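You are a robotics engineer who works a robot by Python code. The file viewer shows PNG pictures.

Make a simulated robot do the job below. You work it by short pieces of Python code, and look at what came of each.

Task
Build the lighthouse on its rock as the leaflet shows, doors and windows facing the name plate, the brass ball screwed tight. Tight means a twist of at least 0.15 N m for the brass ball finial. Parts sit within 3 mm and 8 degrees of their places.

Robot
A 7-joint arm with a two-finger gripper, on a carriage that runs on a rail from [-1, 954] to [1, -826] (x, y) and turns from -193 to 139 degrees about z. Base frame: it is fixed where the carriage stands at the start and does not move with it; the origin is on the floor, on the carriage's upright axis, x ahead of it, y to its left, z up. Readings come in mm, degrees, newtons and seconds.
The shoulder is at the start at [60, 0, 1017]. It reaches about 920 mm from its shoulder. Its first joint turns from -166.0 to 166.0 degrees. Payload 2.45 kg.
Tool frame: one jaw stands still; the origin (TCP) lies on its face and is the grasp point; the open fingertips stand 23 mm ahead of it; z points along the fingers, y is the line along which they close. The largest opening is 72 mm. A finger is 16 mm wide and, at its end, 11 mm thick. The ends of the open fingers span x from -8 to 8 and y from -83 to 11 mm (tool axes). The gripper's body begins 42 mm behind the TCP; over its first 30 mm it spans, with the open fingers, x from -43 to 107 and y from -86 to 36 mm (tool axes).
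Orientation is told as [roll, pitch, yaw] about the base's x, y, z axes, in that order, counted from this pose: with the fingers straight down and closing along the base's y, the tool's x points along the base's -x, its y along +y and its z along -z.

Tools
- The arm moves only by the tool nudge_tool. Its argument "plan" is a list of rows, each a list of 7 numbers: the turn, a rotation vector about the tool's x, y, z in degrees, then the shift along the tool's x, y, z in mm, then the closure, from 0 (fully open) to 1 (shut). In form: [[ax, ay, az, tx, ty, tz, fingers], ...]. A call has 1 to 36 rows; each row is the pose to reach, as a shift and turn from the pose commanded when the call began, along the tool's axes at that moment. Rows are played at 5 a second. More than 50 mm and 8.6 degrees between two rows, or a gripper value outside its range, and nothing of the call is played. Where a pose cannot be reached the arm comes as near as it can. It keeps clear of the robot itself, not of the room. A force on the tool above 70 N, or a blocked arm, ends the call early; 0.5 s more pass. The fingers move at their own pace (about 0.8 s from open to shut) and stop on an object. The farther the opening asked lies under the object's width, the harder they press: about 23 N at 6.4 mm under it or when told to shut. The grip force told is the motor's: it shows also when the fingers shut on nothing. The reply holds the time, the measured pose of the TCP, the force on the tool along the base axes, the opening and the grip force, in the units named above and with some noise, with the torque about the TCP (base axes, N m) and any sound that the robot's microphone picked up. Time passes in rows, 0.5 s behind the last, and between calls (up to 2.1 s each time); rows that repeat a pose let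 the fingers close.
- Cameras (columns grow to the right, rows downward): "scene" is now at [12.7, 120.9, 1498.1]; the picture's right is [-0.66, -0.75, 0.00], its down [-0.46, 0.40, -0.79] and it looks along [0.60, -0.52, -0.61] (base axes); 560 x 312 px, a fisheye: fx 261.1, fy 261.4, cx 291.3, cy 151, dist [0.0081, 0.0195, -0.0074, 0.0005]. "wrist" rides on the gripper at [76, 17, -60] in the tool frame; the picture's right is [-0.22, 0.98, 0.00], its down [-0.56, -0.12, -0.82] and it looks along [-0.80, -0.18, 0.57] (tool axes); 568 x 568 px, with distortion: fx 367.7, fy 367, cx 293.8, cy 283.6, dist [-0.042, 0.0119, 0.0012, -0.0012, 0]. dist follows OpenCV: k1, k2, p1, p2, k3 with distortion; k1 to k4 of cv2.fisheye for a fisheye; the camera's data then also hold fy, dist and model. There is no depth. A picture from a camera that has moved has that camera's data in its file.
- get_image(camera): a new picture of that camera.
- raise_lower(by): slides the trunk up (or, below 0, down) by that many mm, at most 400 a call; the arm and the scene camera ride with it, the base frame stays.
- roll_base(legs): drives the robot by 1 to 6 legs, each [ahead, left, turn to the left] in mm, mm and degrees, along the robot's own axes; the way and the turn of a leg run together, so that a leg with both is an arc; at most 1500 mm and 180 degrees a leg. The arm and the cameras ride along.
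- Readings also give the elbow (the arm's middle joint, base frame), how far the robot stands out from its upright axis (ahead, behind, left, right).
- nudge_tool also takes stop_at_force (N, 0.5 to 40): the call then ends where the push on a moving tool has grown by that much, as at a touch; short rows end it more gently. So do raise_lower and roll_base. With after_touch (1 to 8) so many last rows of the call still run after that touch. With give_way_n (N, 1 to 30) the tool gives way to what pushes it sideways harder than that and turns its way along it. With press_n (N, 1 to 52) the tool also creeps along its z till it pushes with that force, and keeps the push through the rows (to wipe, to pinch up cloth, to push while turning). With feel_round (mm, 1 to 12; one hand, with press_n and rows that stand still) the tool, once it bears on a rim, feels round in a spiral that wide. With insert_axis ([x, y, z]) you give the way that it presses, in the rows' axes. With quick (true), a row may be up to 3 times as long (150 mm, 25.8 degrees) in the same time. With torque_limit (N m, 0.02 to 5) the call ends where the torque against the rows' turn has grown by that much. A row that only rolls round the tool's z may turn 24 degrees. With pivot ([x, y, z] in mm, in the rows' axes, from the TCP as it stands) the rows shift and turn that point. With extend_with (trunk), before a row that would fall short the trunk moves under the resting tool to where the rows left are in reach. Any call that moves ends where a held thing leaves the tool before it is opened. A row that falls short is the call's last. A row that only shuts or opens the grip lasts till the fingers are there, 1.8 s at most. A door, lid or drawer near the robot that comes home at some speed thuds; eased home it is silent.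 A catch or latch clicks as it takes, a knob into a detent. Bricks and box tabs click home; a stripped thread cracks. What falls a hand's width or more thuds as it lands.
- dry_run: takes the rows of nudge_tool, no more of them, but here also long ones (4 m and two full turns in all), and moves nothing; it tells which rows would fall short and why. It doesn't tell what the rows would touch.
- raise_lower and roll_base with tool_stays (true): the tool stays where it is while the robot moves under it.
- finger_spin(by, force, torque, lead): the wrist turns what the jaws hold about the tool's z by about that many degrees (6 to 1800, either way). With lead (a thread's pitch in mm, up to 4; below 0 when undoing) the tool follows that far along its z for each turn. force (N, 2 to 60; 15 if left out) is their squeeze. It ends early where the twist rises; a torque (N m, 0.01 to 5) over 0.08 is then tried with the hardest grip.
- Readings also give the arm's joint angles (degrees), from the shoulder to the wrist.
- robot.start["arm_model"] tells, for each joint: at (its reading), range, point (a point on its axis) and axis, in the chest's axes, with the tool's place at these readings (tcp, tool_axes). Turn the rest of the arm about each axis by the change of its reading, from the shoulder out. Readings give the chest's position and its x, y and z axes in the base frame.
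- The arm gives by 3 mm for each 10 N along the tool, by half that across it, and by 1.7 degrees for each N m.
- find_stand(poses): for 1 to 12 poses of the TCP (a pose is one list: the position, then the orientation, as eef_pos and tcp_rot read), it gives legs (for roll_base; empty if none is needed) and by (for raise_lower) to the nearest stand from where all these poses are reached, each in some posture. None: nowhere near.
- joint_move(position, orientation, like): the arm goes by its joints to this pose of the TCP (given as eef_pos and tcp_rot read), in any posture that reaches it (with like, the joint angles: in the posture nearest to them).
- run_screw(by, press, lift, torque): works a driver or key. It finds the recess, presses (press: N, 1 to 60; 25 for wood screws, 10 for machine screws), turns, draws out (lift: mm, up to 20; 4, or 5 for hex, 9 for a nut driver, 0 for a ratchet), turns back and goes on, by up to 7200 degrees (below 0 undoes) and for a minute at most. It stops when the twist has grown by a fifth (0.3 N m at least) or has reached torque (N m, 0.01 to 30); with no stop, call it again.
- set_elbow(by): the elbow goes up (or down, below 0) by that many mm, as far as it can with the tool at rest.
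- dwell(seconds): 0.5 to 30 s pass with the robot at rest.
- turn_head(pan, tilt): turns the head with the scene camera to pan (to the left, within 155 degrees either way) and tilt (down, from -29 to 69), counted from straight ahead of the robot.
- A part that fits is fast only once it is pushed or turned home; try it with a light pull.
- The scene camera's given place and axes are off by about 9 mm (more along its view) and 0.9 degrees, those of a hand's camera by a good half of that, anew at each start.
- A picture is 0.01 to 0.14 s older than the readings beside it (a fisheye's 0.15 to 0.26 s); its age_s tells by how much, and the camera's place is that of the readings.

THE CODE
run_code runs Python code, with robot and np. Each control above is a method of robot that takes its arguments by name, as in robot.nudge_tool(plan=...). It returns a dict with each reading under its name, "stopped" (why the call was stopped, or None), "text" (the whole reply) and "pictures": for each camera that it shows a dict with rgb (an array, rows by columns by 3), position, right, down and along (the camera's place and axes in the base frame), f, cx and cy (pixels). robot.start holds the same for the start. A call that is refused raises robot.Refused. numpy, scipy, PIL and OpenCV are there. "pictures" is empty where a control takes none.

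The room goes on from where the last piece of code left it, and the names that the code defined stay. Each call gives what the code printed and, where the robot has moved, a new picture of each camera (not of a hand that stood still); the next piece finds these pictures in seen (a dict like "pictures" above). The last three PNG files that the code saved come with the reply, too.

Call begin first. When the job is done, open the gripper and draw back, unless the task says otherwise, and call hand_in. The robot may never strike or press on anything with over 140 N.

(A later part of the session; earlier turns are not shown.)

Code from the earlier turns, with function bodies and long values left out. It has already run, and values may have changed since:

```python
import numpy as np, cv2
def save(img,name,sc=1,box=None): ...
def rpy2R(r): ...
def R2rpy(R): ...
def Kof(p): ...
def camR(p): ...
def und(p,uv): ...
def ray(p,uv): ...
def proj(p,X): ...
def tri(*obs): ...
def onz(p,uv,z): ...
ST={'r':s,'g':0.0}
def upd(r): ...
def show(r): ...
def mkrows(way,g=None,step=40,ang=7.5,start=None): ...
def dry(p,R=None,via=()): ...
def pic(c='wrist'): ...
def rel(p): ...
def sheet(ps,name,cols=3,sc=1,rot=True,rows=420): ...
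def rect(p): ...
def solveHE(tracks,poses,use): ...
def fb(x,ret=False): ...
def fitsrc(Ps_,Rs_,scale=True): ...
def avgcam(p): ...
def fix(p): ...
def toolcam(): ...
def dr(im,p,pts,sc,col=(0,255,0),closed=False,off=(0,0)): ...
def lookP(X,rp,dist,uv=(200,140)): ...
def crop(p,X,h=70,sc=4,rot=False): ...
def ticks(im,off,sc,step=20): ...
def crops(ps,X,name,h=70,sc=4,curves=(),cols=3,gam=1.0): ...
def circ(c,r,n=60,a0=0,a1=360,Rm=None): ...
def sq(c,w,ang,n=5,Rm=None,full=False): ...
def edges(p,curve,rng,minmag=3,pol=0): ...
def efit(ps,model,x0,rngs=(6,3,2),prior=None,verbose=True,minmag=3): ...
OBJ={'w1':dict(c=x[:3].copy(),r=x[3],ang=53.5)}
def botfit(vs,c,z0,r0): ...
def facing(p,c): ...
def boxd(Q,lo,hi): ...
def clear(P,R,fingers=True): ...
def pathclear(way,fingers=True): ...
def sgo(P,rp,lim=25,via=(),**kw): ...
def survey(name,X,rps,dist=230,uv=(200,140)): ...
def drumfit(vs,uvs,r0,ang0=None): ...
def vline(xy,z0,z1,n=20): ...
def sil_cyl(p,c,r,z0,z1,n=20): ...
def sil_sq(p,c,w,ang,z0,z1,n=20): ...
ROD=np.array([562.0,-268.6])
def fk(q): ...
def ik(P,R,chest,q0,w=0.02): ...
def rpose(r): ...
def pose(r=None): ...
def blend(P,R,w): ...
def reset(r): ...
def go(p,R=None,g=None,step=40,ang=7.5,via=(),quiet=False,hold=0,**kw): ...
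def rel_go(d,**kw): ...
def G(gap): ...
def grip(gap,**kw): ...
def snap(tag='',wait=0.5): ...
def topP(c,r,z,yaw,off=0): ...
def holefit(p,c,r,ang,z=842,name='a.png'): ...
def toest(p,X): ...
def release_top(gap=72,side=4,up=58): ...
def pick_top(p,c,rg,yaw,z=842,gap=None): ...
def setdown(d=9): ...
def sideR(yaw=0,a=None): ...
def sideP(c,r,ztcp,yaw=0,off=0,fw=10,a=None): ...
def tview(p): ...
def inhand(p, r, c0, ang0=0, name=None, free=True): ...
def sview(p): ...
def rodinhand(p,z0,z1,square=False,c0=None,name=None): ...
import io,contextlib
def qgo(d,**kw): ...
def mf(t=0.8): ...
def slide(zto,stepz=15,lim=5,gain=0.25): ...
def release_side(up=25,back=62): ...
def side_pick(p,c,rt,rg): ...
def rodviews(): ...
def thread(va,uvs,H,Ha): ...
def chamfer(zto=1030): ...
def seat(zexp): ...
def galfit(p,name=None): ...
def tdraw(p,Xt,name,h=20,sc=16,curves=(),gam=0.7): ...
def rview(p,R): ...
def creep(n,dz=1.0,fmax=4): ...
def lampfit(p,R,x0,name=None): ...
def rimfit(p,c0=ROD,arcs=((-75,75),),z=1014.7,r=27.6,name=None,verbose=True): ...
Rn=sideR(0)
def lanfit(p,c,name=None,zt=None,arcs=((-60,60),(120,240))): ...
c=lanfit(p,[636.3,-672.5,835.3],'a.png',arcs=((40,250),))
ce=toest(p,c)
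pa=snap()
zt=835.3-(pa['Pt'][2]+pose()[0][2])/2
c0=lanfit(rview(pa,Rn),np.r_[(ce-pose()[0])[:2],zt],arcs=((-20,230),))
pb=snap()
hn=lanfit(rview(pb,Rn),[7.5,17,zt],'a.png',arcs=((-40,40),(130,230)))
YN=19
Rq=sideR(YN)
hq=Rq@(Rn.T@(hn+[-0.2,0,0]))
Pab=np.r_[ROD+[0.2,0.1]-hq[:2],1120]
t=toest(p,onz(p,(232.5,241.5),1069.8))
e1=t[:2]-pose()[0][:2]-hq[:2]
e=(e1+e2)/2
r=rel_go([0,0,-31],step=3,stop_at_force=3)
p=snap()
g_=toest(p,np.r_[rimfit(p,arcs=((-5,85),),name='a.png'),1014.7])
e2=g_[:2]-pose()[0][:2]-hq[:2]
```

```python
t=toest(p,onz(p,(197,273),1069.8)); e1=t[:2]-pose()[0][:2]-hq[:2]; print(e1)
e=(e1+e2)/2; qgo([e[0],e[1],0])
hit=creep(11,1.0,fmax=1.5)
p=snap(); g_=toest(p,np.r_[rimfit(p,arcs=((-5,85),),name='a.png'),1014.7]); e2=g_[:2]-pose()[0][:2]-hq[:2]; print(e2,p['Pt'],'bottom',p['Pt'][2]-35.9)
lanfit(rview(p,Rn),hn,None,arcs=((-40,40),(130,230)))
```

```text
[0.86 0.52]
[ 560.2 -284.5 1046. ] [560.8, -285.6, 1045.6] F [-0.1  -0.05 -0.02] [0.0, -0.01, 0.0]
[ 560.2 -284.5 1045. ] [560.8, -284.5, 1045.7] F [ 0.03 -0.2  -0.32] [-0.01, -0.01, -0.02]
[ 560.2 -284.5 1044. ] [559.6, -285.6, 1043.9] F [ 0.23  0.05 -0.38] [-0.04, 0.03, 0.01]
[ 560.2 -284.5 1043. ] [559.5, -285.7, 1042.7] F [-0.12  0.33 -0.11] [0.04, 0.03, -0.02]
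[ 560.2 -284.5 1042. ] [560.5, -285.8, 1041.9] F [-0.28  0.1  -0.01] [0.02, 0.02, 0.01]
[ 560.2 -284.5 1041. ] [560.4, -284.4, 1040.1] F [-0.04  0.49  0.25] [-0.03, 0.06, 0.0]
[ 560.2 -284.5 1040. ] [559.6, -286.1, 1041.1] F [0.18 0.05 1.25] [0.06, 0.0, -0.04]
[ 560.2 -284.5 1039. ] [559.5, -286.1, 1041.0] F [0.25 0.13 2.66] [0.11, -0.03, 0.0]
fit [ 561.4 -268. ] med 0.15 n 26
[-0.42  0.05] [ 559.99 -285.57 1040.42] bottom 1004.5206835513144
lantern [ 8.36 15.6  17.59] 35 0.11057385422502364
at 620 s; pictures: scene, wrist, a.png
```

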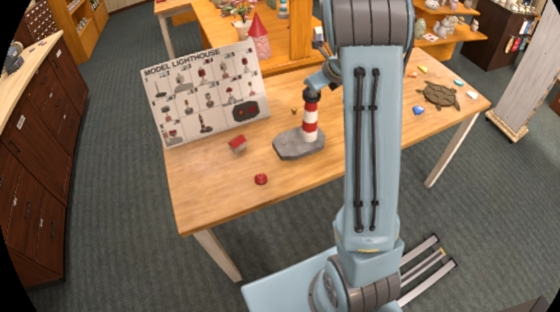

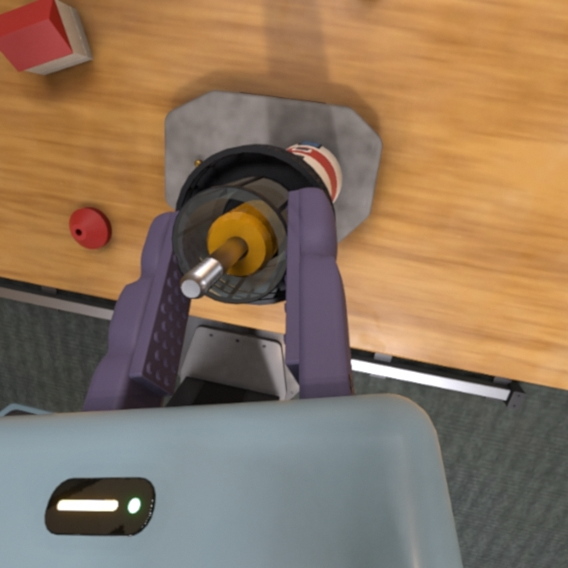

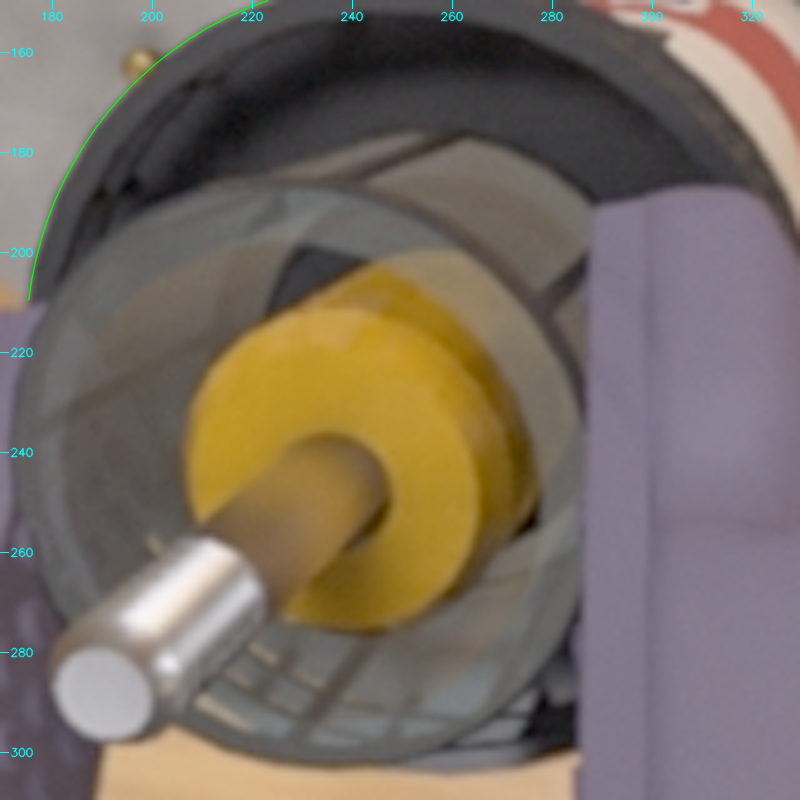

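```python
uq=np.array([np.cos(np.radians(YN)),np.sin(np.radians(YN)),0])
qgo([0,0,1.2]); grip(44,quiet=True); P,R=pose(); P1=P+R[:,1]*4
go(P1-50*uq+[0,0,60],R,via=[(P1,R),(P1-8*uq+[0,0,20],R)],step=12)
p=snap(); crops([p],[562,-268.6,1030],'b.png',h=90,sc=4,curves=[circ([562.2,-268.5,1040],17.2)],gam=0.7)
go([490,-290,1115],Rn,g=G(60))
r=reset(robot.roll_base(legs=[[0,230,0]])); show(r); print(r['chest position'],r['joint angles'])
o=OBJ['roof']
Pl=sideP(o['c'],20.3,865,0,9,fw=14.2)
go(Pl,Rn,via=[(Pl+[0,0,60],None)],step=25)
p=snap(); ST['est']=p['est']=(p['Pt'],p['Rt']); print(p['q'])
x=efit([p],lambda x,p:[circ([x[0],x[1],822.3],3.3),circ([x[0],x[1],822.3],8.03)],o['c'][:2],rngs=(5,3,2))
crops([p],o['c'],'a.png',h=80,sc=6,curves=[circ([x[0],x[1],822.3],8.03),circ([x[0],x[1],807],20.2),circ([x[0],x[1],800],20.2)])
```

```text
!! ['mean force: [-0.09, 0.13, 0.07]']
t 624.1 pos [515.3, -305.6, 1099.6] rot [0.1, 35.1, -160.9] F [-0.9, 0.1, 0.1] M [0.02, 0.0, 0.0] gap 43.5 gf 0.2 stop None
t 625.6 pos [490.5, -291.4, 1114.8] rot [-0.1, 35.2, -180.0] F [0.0, -0.7, 0.2] M [0.0, 0.01, 0.01] gap 59.5 gf 0.0 stop None
t 627.5 pos [488.3, -63.1, 1116.2] rot [0.0, 35.2, -179.8] F [0.3, -0.2, 0.0] M [-0.05, 0.0, -0.04] gap 59.5 gf 0.1 stop None
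[-2.3, 124.7, 1016.6] [-0.2, 8.1, -33.2, 117.5, -125.5, -37.7, -56.0]
t 630.8 pos [473.3, -90.4, 864.1] rot [0.0, 35.2, -179.8] F [-0.3, -1.0, 0.2] M [0.03, 0.0, 0.01] gap 59.5 gf 0.1 stop None
[16.2, 38.6, -22.8, 131.5, -47.7, -43.3, -137.4]
fit [479.41 -58.96] med 0.18 n 107
at 631 s; pictures: scene, wrist, b.png, a.png
```

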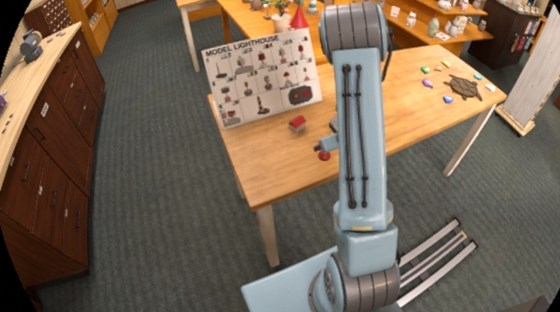

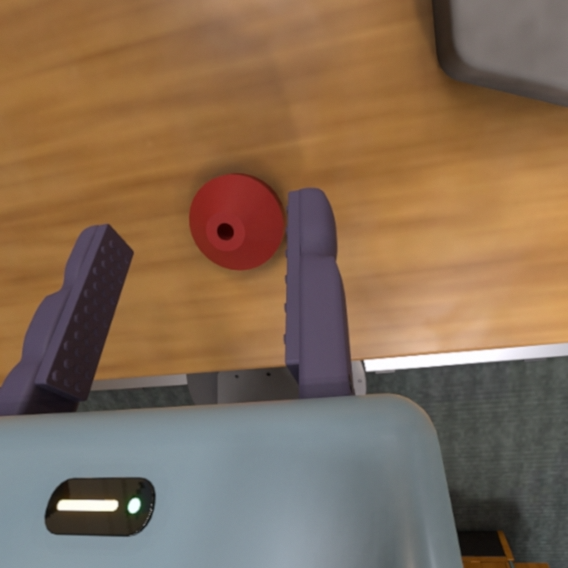

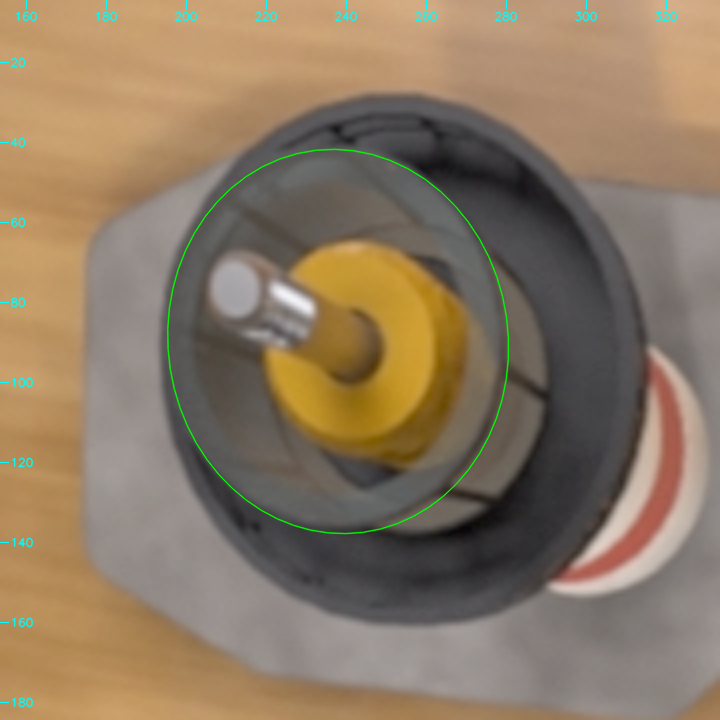

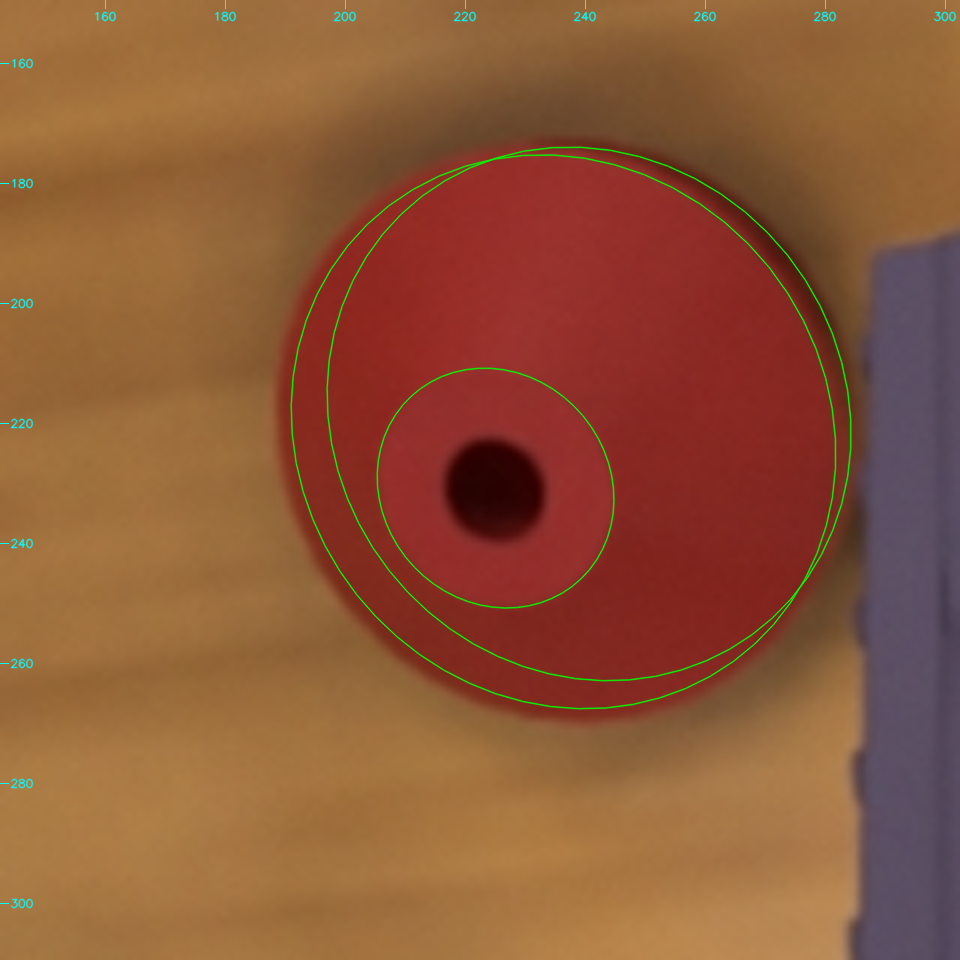

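```python
ce=toest(p,[x[0],x[1],822.3])
r=go(sideP(ce,21,829,0,7,fw=14.2),Rn,step=4,stop_at_force=5); assert not r['stopped']
hit=creep(9,0.9,fmax=1.2)
qgo([0,0,2.0]); print(mf())
def rooffit(p,R,c0,name=None,arcs=((-45,45),(135,225))):
    d=rview(p,R)
    x=efit([d],lambda x,p:[circ([x[0],x[1],c0[2]],x[2])],[c0[0],c0[1],3.4],rngs=(8,4,2))
    y=efit([d],lambda y,p:[circ([y[0],y[1],c0[2]-14.3],y[2],30,a,b) for a,b in arcs],[x[0],x[1],21],rngs=(4,2))
    c=np.array([x[0],x[1],c0[2]])
    if name: crops([d],c,name,h=90,sc=5,curves=[circ(c,x[2]),circ(c,8.03),circ([y[0],y[1],c0[2]-14.3],y[2])])
    return c,y
pa=snap(); zr=822.3-(pa['Pt'][2]+pose()[0][2])/2
c0,y0=rooffit(pa,Rn,np.r_[(ce-pose()[0])[:2],zr],'a.png',arcs=((10,220),)); print(pa['Pt'],zr)
```

```text
t 633.5 pos [471.1, -86.1, 828.9] rot [-0.2, 34.9, 179.9] F [0.5, -1.0, 0.2] M [0.01, 0.02, 0.0] gap 59.5 gf 0.1 stop None
[471.2 -86.7 828.1] [472.1, -85.1, 827.8] F [-0.33  0.09  0.23] [0.03, 0.02, 0.02]
[471.2 -86.7 827.2] [470.8, -85.1, 825.8] F [-0.13 -0.11 -0.12] [-0.01, 0.0, -0.01]
[471.2 -86.7 826.3] [470.4, -84.9, 824.9] F [ 0.04 -0.23  0.04] [0.02, 0.0, 0.06]
[471.2 -86.7 825.4] [470.9, -85.4, 824.4] F [ 0.21 -0.11  0.07] [-0.01, 0.01, 0.01]
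[471.2 -86.7 824.5] [470.9, -85.4, 824.4] F [ 0.14 -0.19  0.31] [0.02, 0.0, -0.02]
[471.2 -86.7 823.6] [470.0, -84.8, 823.4] F [-0.11 -0.18  0.43] [-0.03, -0.04, -0.01]
[471.2 -86.7 822.7] [469.9, -84.8, 823.4] F [0.01 0.35 2.79] [-0.02, -0.04, 0.03]
[-0.19  0.11  0.12]
fit [ 8.61 25.99  3.43] med 0.03 n 60
fit [ 8.59 26.09 20.79] med 0.08 n 30
[470.67 -85.46 824.57] -2.3221815306017106
at 643 s; pictures: scene, wrist, a.png
```

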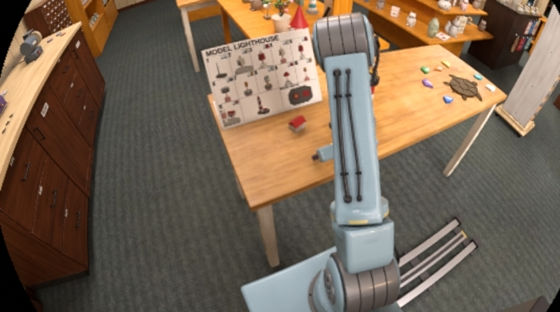

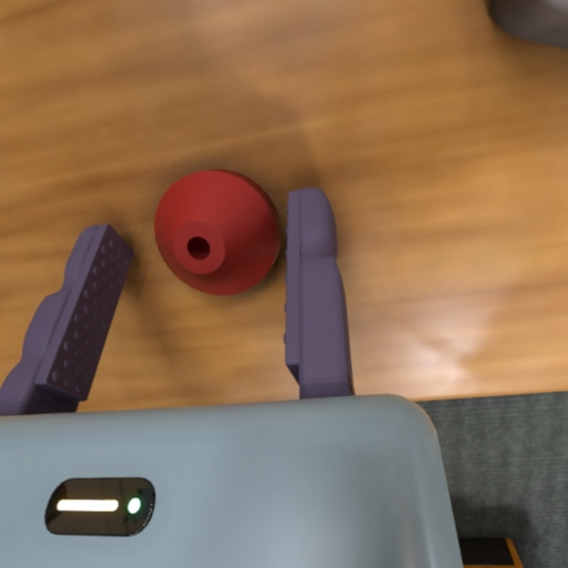

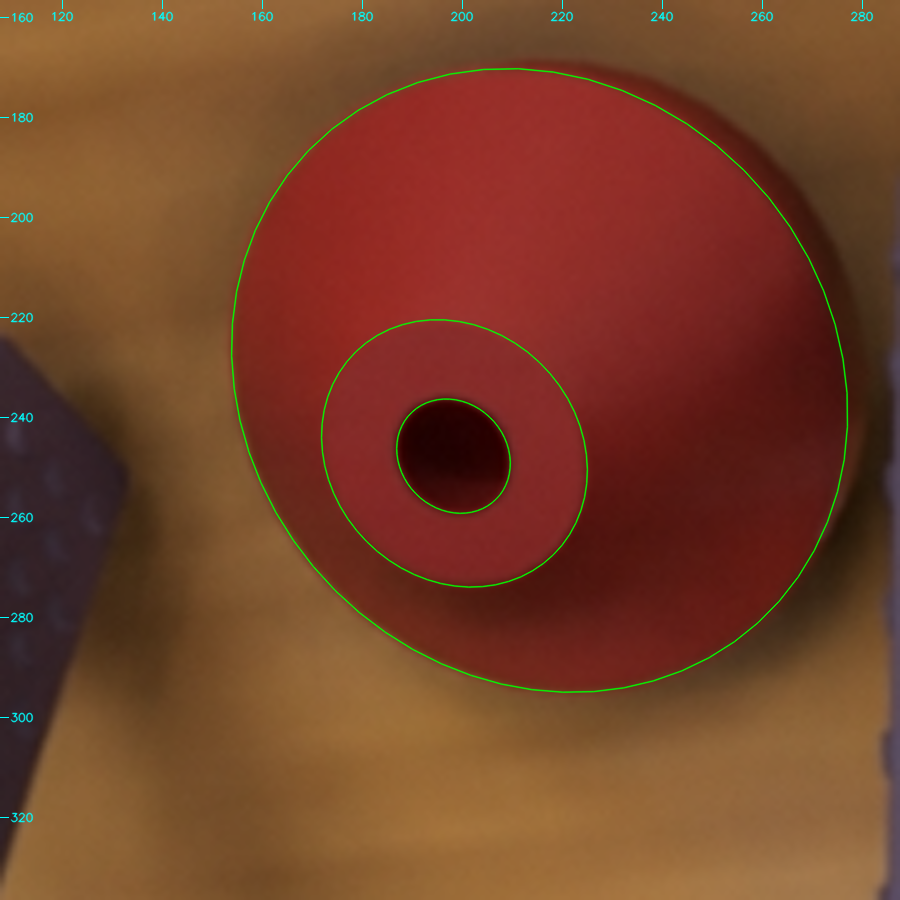

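```python
rel_go([c0[0]-7.8,c0[1]-21.3,0])
grip(35)
rel_go([0,0,30],step=8)
pb=snap(); hr,yr=rooffit(pb,Rn,np.array([7.8,20.7,zr]),'a.png')
```

```text
t 643.0 pos [469.5, -80.0, 825.3] rot [-0.2, 34.8, 180.0] F [0.1, 0.0, -0.3] M [0.01, -0.01, -0.02] gap 59.5 gf 0.1 stop None
t 644.5 pos [470.3, -79.4, 824.8] rot [-0.2, 34.8, 180.0] F [-0.4, 0.0, 0.0] M [0.0, 0.04, -0.03] gap 39.6 gf 13.3 stop None
  !! ['mean force: [0.11, 0.08, 0.18]']
t 645.7 pos [470.3, -80.9, 854.8] rot [-0.2, 34.8, 180.0] F [-0.3, -0.5, -0.2] M [-0.05, 0.0, -0.01] gap 40.0 gf 14.0 stop None
fit [ 8.28 19.67  3.46] med 0.02 n 60
fit [ 8.34 19.76 20.8 ] med 0.08 n 52
at 646 s; pictures: scene, wrist, a.png
```

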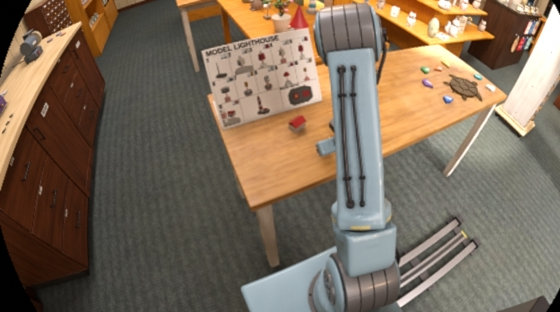

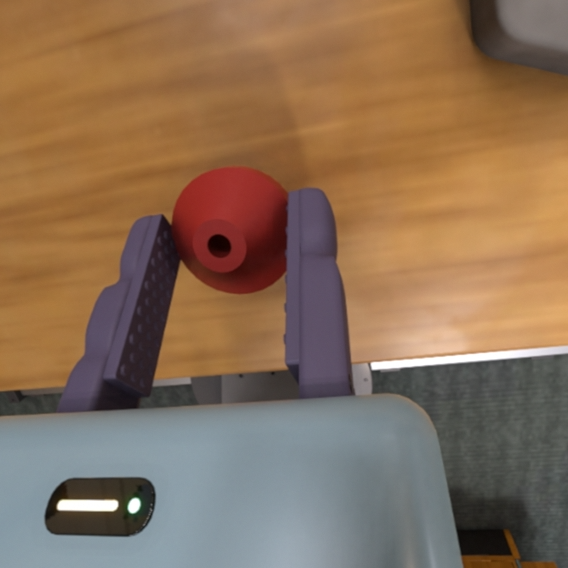

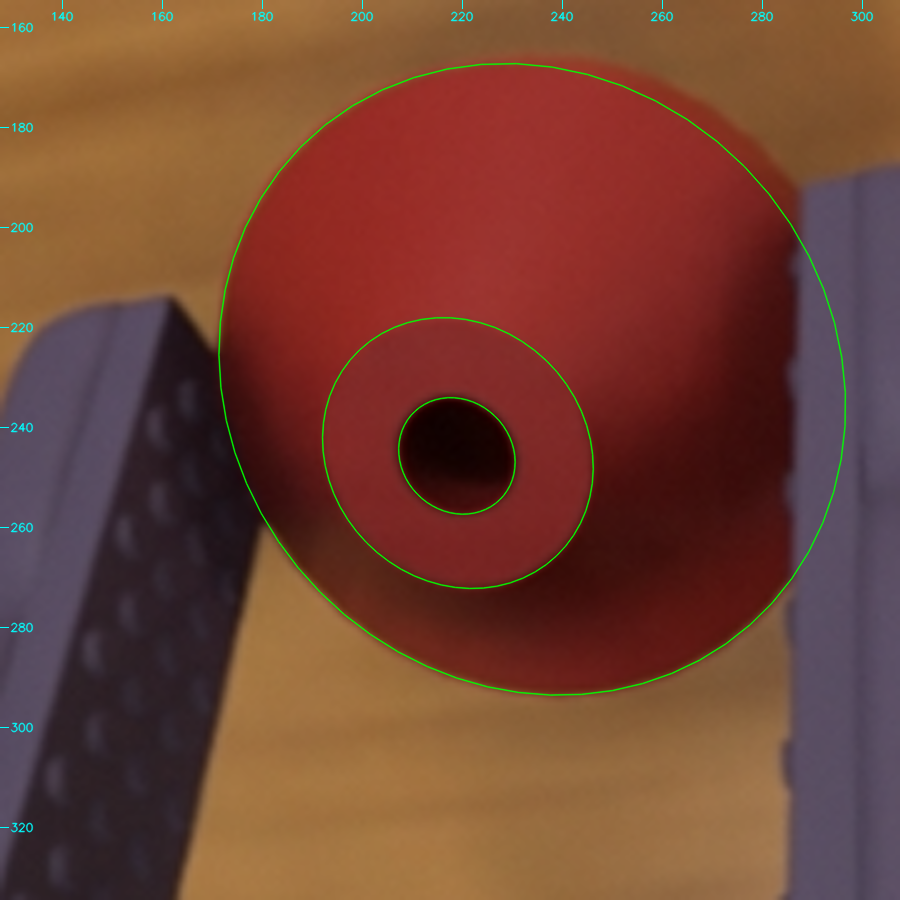

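```python
go([490,-80,1120],Rn,step=25)
r=reset(robot.roll_base(legs=[[0,-215,0]])); show(r); print(r['chest position'],r['joint angles'])
u=np.array([1.,0,0]); w=np.array([0,1.,0])
Pab=np.r_[ROD-hr[:2],1102]
va=[]
for P in (Pab-33*u+[0,0,8],Pab-33*u-[0,0,3],Pab-30*u):
    go(P,Rn,step=15,ang=4); va.append(snap('rodr'))
crops(va,[562,-268.6,1069.8],'b.png',h=30,sc=8,curves=[circ([562,-268.6,1069.8],2.2)])
go(Pab-[0,0,3],Rn,via=[(Pab,None)],step=10)
p=snap(); crops([va[-1],p],[562.2,-268.5,1014.7],'a.png',h=85,sc=4,curves=[circ([562.2,-268.5,1014.7],27.6),circ([562.2,-268.5,993.7],27.6)],gam=0.6)
```

```text
t 648.8 pos [488.5, -78.8, 1120.0] rot [-0.2, 34.8, 180.0] F [0.5, 0.6, 0.3] M [0.03, 0.0, 0.0] gap 39.8 gf 14.2 stop None
t 650.7 pos [491.0, -291.0, 1119.5] rot [0.2, 34.7, 179.7] F [-0.1, -0.1, 0.1] M [0.01, 0.01, -0.02] gap 39.8 gf 13.6 stop None
[0.4, -87.6, 1016.0] [3.8, 8.8, -30.8, 115.4, -127.0, -39.4, -54.1]
t 652.2 pos [520.6, -289.3, 1111.3] rot [0.1, 35.0, 179.8] F [-0.3, -0.1, 0.1] M [0.02, 0.04, -0.01] gap 39.8 gf 13.8 stop None
t 653.3 pos [520.9, -288.3, 1099.2] rot [0.1, 35.0, 179.8] F [0.1, 0.3, -0.3] M [-0.02, -0.01, 0.01] gap 39.8 gf 13.7 stop None
t 654.4 pos [522.8, -287.2, 1100.6] rot [0.0, 34.9, 180.0] F [0.1, 0.2, -0.7] M [0.0, -0.05, 0.0] gap 39.8 gf 14.2 stop None
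t 656.2 pos [554.2, -288.0, 1098.0] rot [0.1, 35.0, 180.0] F [-0.9, 0.1, 0.6] M [-0.02, -0.02, 0.0] gap 39.8 gf 14.1 stop None
at 657 s; pictures: scene, wrist, b.png, a.png
```

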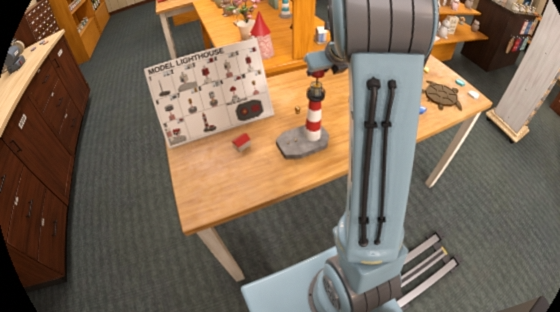

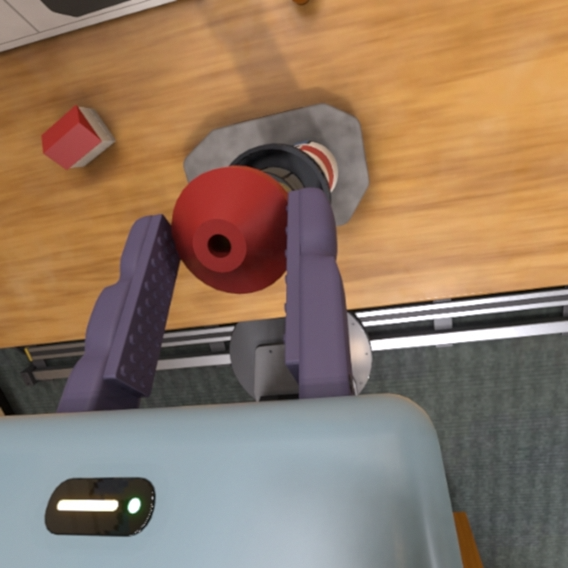

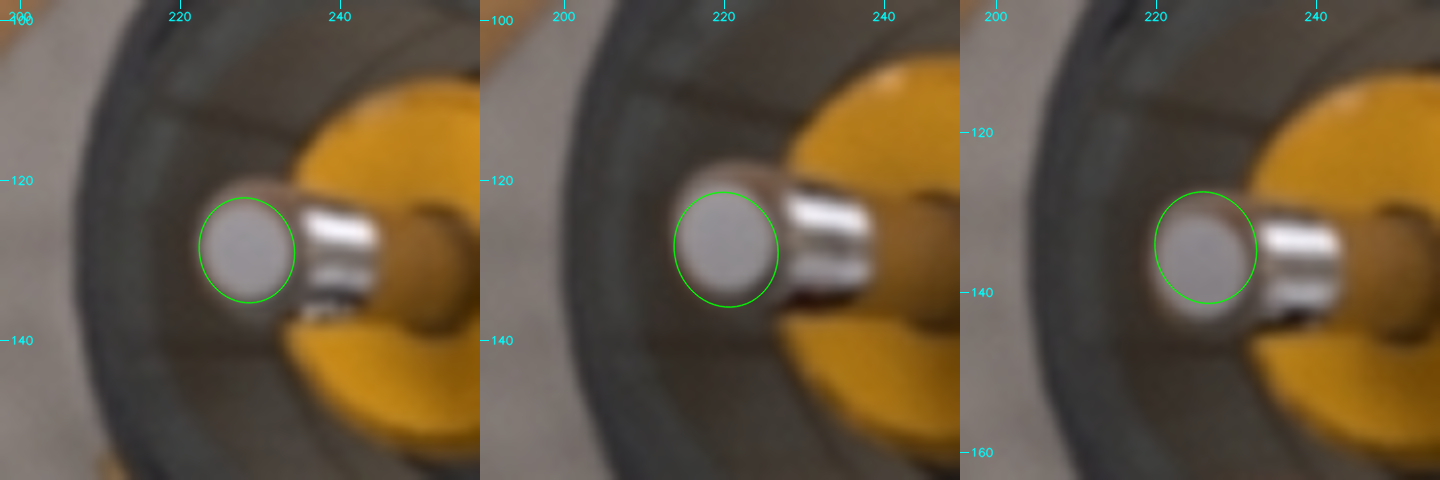

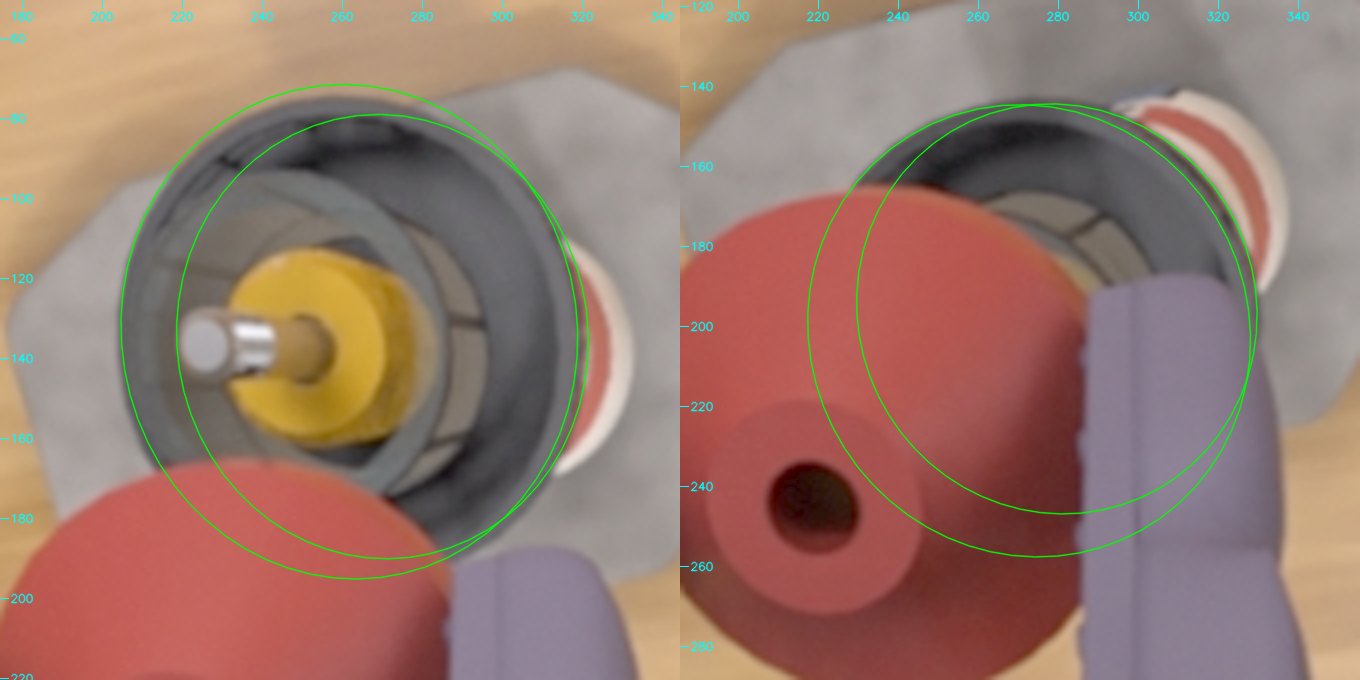

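```python
uvs=[(228.3,128.3),(220,127),(225.3,136.5)]
def galc(p): return efit([p],lambda x,p:[circ([x[0],x[1],1014.7],27.6,30,5,50),circ([x[0],x[1],993.9],27.6,20,-75,-35)],ROD,rngs=(4,2,1.5))
offs=[onz(q,uv,1069.8)[:2]-galc(q) for q,uv in zip(va,uvs)]; print(offs)
def err(p,h): 
    t=toest(p,np.r_[galc(p)+np.mean(offs,0),1069.8]); return t[:2]-pose()[0][:2]-h[:2]
e=err(p,hr); print(e); qgo([e[0],e[1],-1.5]); p=snap(); e=err(p,hr); print(e)
if np.linalg.norm(e)>0.4: qgo([e[0]*.8,e[1]*.8,0])
hit=creep(9,1.0,fmax=1.5)
p=snap(); print(err(p,hr)); rooffit(p,Rn,hr,'a.png')
```

```text
fit [ 562.28 -269.02] med 0.41 n 50
fit [ 562.69 -268.97] med 0.41 n 49
fit [ 561.64 -268.55] med 0.36 n 50
[array([-0.1,  0.4]), array([-0.16,  0.32]), array([-0.2 ,  0.41])]
fit [ 562.34 -268.49] med 0.05 n 44
[-0.67  0.27]
fit [ 562.66 -268.09] med 0.06 n 46
[ 0.29 -0.19]
[ 553.2 -287.9 1096.2] [553.4, -287.3, 1095.8] F [0.11 0.07 0.06] [0.0, 0.01, 0.02]
[ 553.2 -287.9 1095.2] [552.9, -287.8, 1094.5] F [ 0.29 -0.17 -0.08] [0.01, 0.04, 0.01]
[ 553.2 -287.9 1094.2] [552.5, -286.9, 1094.0] F [ 0.32 -0.07 -0.48] [0.02, 0.02, -0.02]
[ 553.2 -287.9 1093.2] [552.5, -287.1, 1093.6] F [ 1.13 -0.45  2.04] [0.04, -0.05, 0.01]
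fit [ 562.56 -268.36] med 0.08 n 46
[0.32 0.31]
fit [ 8.32 19.64  3.46] med 0.04 n 60
fit [ 8.4  19.76 20.79] med 0.07 n 51
at 662 s; pictures: scene, wrist, a.png
```

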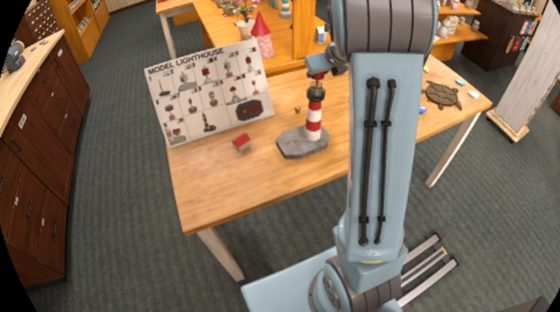

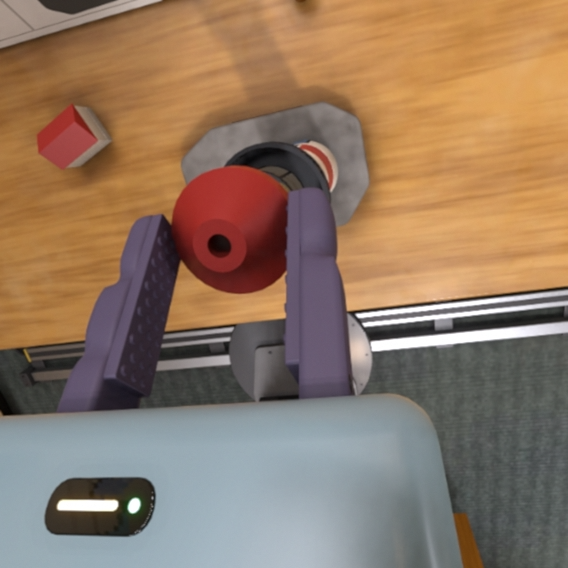

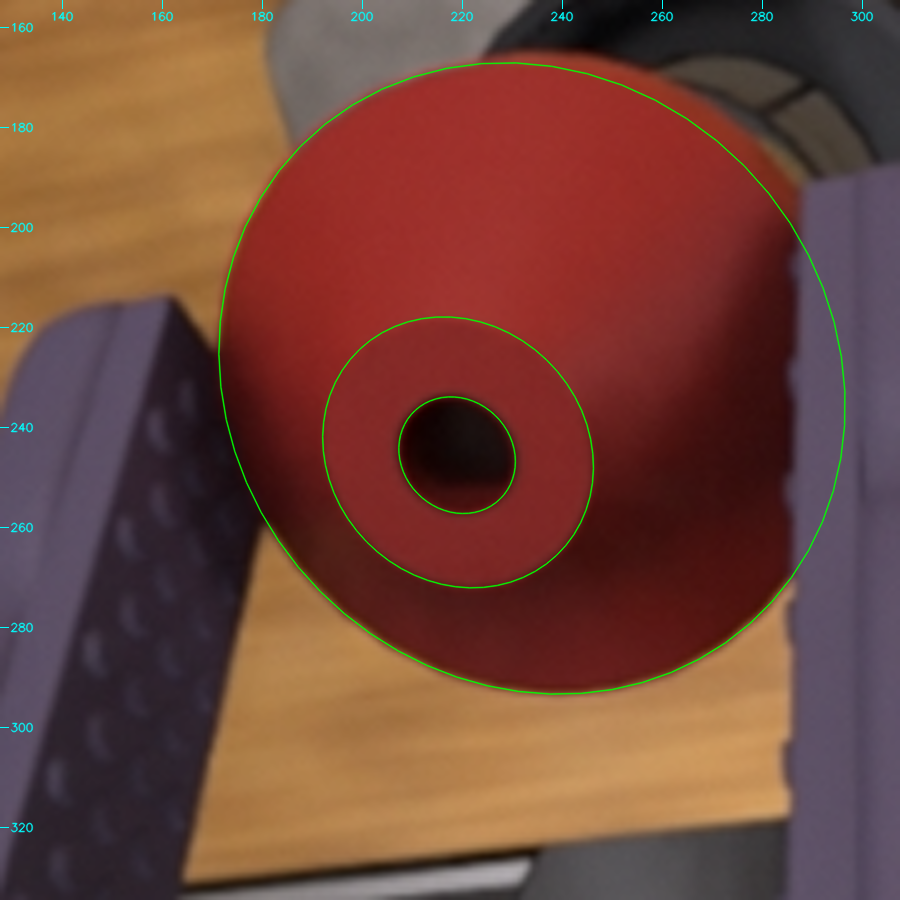

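```python
qgo([0.6,-0.2,0]); print(mf())
hit=creep(4,1.0,fmax=3)
if not hit: hit=creep(8,2.6,fmax=3)
if not hit: hit=creep(8,1.0,fmax=2)
p=snap(); print(p['Pt'],'bottom',p['Pt'][2]-24.8); crops([rview(p,Rn)],hr,'a.png',h=90,sc=5)
```

```text
[ 0.29 -0.94 -0.85]
[ 553.8 -288.1 1092.2] [552.6, -287.7, 1091.4] F [ 0.33 -0.1  -0.03] [-0.02, -0.01, 0.02]
[ 553.8 -288.1 1091.2] [552.7, -288.3, 1090.1] F [ 0.1   0.   -0.22] [-0.02, -0.02, 0.01]
[ 553.8 -288.1 1090.2] [552.7, -288.3, 1090.2] F [ 0.09  0.12 -0.28] [0.03, 0.01, 0.02]
[ 553.8 -288.1 1089.2] [552.7, -288.6, 1090.1] F [-0.11  0.    0.16] [0.0, 0.01, -0.02]
[ 553.8 -288.1 1086.6] [553.0, -287.5, 1086.4] F [ 0.13  0.03 -0.01] [-0.02, 0.01, 0.01]
[ 553.8 -288.1 1084. ] [553.7, -288.4, 1084.5] F [-0.13  0.74 -0.03] [0.0, -0.02, -0.02]
[ 553.8 -287.9 1081.4] [554.2, -288.2, 1081.2] F [0.73 0.07 1.58] [0.02, -0.02, 0.0]
[ 554.  -287.9 1078.8] [554.0, -288.1, 1080.8] F [ 0.43 -0.9   6.6 ] [0.09, -0.05, -0.03]
[ 553.84 -287.57 1081.56] bottom 1056.761528953857
at 673 s; pictures: scene, wrist, a.png
```

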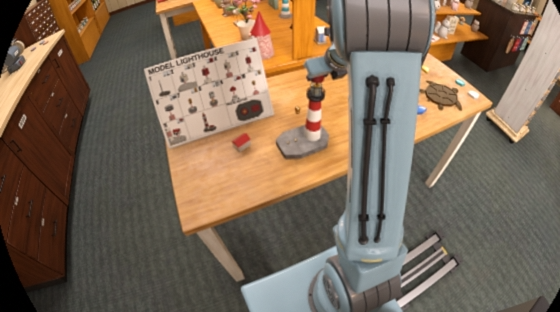

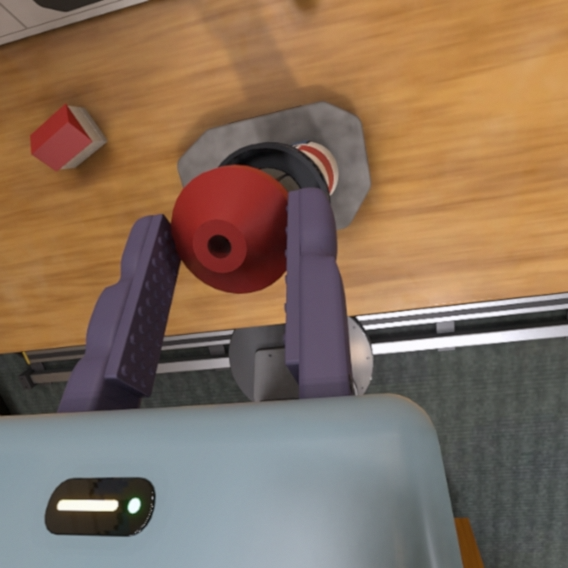

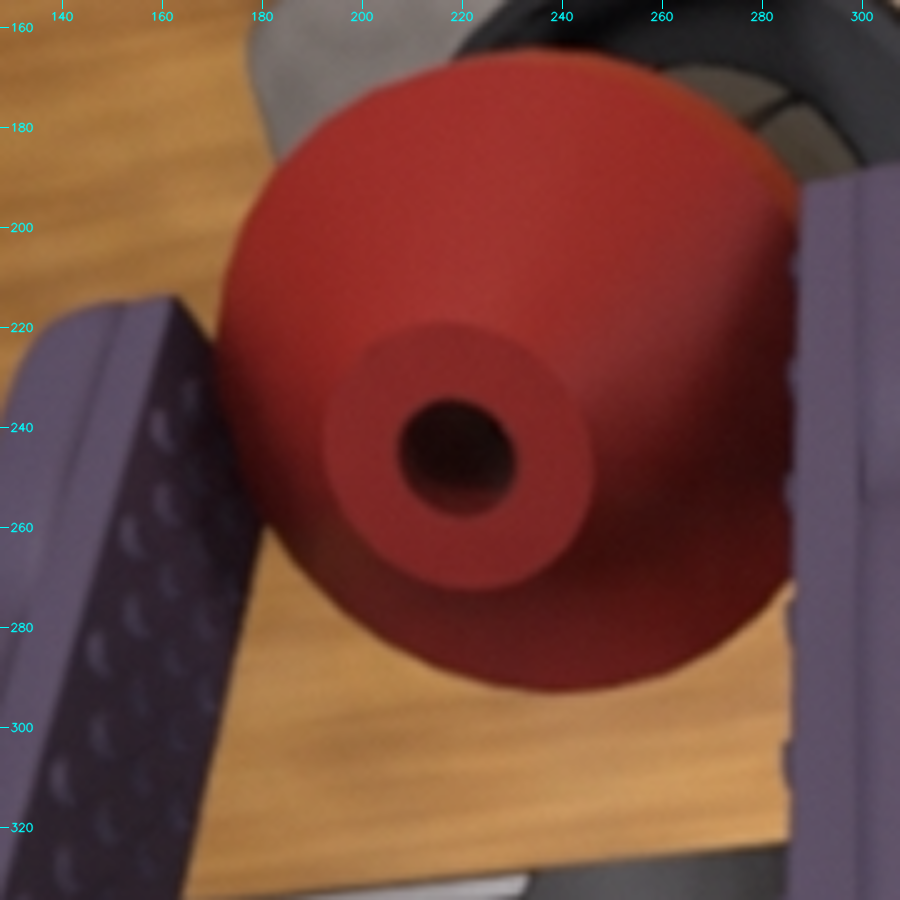

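```python
qgo([0,0,4.5]); print(mf())
p=snap(); print(err(p,hr)); rooffit(p,Rn,hr)
P0=pose()[0].copy()
for d_ in ([0.7,0,0],[-0.7,0,0],[0,0.7,0],[0,-0.7,0],[0,0,0]):
    go(P0+d_,Rn,quiet=True); F=mf(); p=snap(); print(d_,F,err(p,hr))
```

```text
[ 0.2  -0.39 -0.51]
fit [ 561.82 -268.44] med 0.06 n 45
[0.22 0.21]
fit [ 8.15 19.74  3.46] med 0.05 n 60
fit [ 8.5  19.8  20.84] med 0.1 n 51
fit [ 562.46 -267.43] med 0.09 n 43
[0.7, 0, 0] [ 0.24  0.18 -0.1 ] [-0.76  0.59]
fit [ 561.91 -268.31] med 0.05 n 45
[-0.7, 0, 0] [ 0.   -0.09 -0.16] [0.2  0.21]
fit [ 561.91 -268.32] med 0.05 n 45
[0, 0.7, 0] [-0.06  0.03 -0.08] [0.2 0.2]
fit [ 561.92 -268.32] med 0.06 n 45
[0, -0.7, 0] [-0.33  0.02 -0.26] [0.21 0.2 ]
fit [ 561.96 -268.32] med 0.05 n 45
[0, 0, 0] [ 0.23 -0.02 -0.05] [0.19 0.21]
at 683 s; pictures: scene, wrist
```

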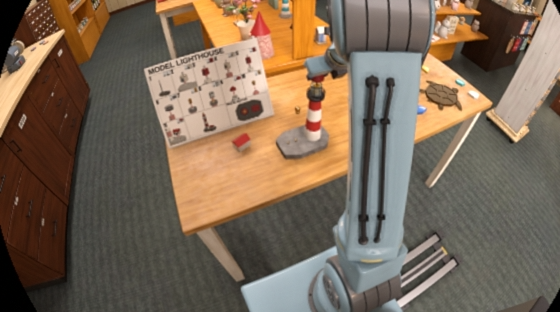

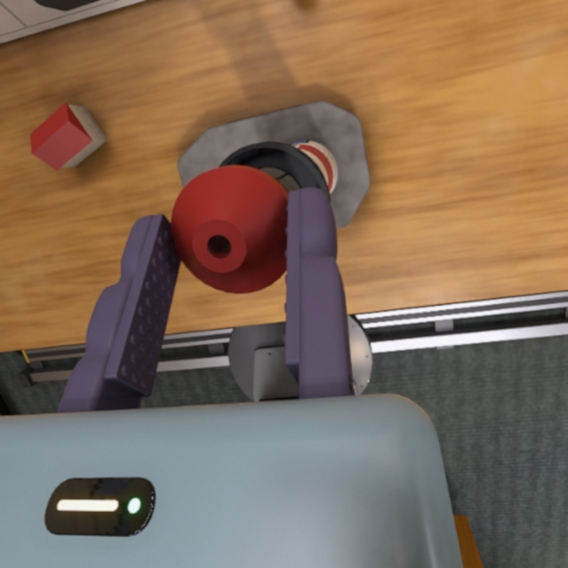

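```python
go(P0+[0.7,-0.1,0],Rn,quiet=True); p=snap(); print(err(p,hr))
hit=creep(5,1.2,fmax=3)
p=snap(); print(err(p,hr),p['Pt'])
```

```text
fit [ 561.91 -268.32] med 0.05 n 45
[0.2  0.21]
[ 554.7 -288.  1082.1] [554.1, -288.7, 1083.1] F [0.13 0.02 0.08] [0.03, 0.0, 0.0]
[ 554.7 -288.  1080.9] [555.2, -287.9, 1083.1] F [0.2  0.48 2.2 ] [0.06, -0.02, -0.01]
[ 554.7 -288.  1079.7] [555.1, -287.8, 1083.0] F [-0.02 -1.11  4.92] [0.02, -0.01, 0.03]
fit [ 562.07 -268.39] med 0.07 n 43
[-0.87  0.35] [ 554.43 -288.   1080.82]
at 687 s; pictures: scene, wrist
```

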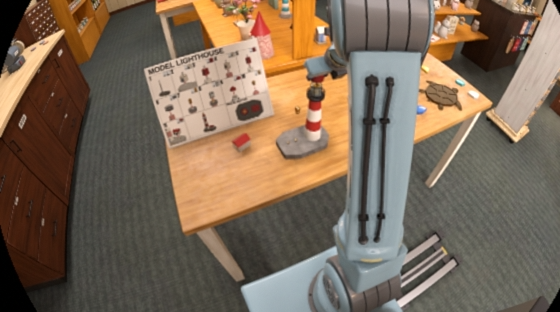

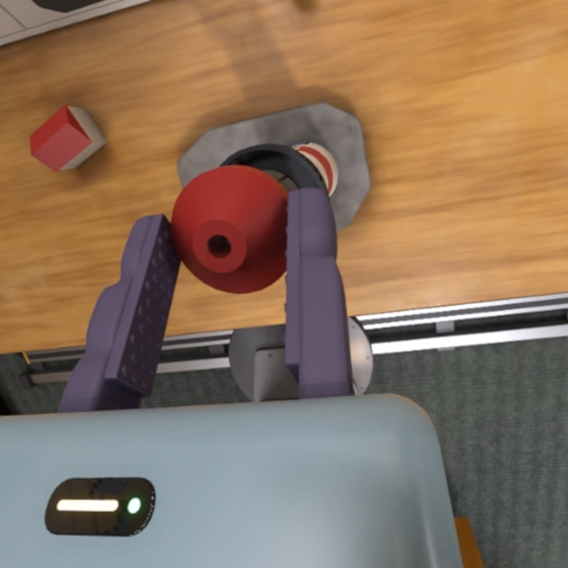

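```python
qgo([0,0,1.0]); print(mf())
Pc=pose()[0]+[-0.4,0,0]
done=False
for rad in (1.0,1.5):
    for a in (-90,90,180,0,-135,45,135,-45):
        go(Pc+[rad*np.cos(np.radians(a)),rad*np.sin(np.radians(a)),0],Rn,quiet=True); F=mf(0.6); p=snap(); 
        with contextlib.redirect_stdout(io.StringIO()): e=err(p,hr)
        print(rad,a,F,e)
        if F[2]<0.7: done=True; break
    if done: break
```

```text
[-0.56 -0.61 -0.25]
1.0 -90 [-0.11  0.29 -0.28] [-0.09  1.41]
at 690 s; pictures: scene, wrist
```

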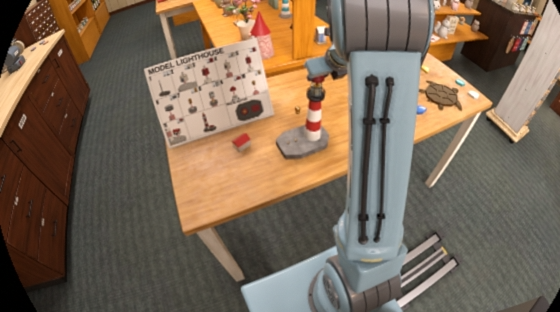

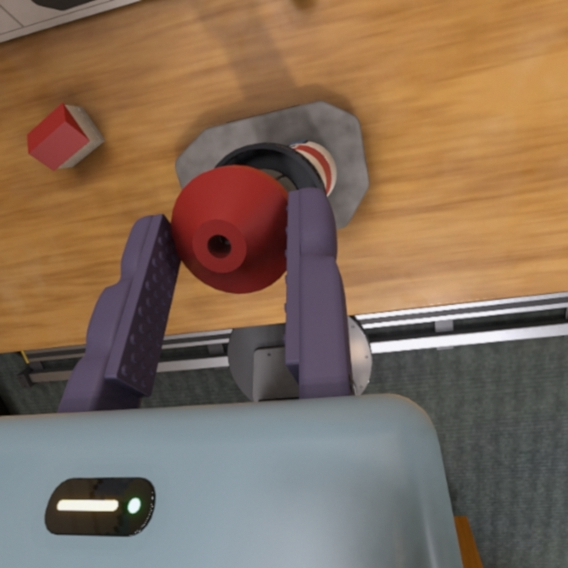

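```python
qgo([0,0.2,0])
hit=creep(4,1.2,fmax=3)
p=snap(); print(err(p,hr),p['Pt'])
if not hit: hit=creep(4,2.0,fmax=3)
if not hit: hit=creep(8,1.0,fmax=2)
p=snap(); print(p['Pt'],'bottom',p['Pt'][2]-24.8); crops([rview(p,Rn)],hr,'a.png',h=90,sc=5)
```

```text
[ 554.3 -288.8 1079.5] [552.5, -287.5, 1080.9] F [ 0.2  -0.01 -0.43] [0.01, 0.02, 0.0]
[ 554.3 -288.8 1078.3] [553.5, -289.0, 1078.1] F [ 0.12  0.04 -0.19] [-0.03, 0.01, -0.02]
[ 554.3 -288.8 1077.1] [552.7, -288.3, 1077.1] F [ 0.23  0.38 -0.45] [-0.04, 0.02, -0.01]
[ 554.3 -288.8 1075.9] [553.3, -288.8, 1076.5] F [0.27 0.11 0.02] [0.03, 0.02, 0.03]
fit [ 561.62 -267.81] med 0.1 n 46
[-0.08  1.58] [ 553.2  -288.65 1076.41]
[ 554.3 -288.8 1073.9] [553.5, -288.5, 1072.8] F [ 0.14 -0.4  -0.33] [0.02, -0.02, 0.01]
[ 554.3 -288.8 1071.9] [553.6, -287.9, 1072.6] F [-0.43 -0.13 -0.01] [-0.02, -0.01, -0.02]
[ 554.3 -288.8 1069.9] [552.9, -288.0, 1071.3] F [-0.15  0.04 -0.18] [-0.01, 0.02, -0.02]
[ 554.3 -288.8 1067.9] [554.0, -288.0, 1069.4] F [-0.11  0.17 -0.18] [-0.03, -0.01, -0.02]
[ 554.3 -288.8 1066.9] [553.1, -287.6, 1068.3] F [ 0.33 -0.04 -0.52] [0.01, -0.01, -0.03]
[ 554.3 -288.8 1065.9] [553.5, -287.2, 1067.2] F [-0.12  0.24 -0.07] [-0.02, 0.01, 0.01]
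[ 554.3 -288.8 1064.9] [553.6, -288.0, 1064.2] F [ 0.17  0.41 -0.04] [0.01, 0.04, -0.01]
[ 554.3 -288.8 1063.9] [553.7, -288.4, 1064.7] F [ 0.16  0.07 -0.48] [0.01, 0.0, -0.01]
[ 554.3 -288.8 1062.9] [554.2, -288.1, 1063.9] F [0.   0.16 1.54] [0.03, -0.01, 0.0]
[ 554.3 -288.8 1061.9] [554.0, -288.2, 1063.9] F [ 0.57 -0.03  3.09] [0.02, -0.05, -0.02]
[ 554.31 -288.27 1063.17] bottom 1038.3700454009356
at 706 s; pictures: scene, wrist, a.png
```

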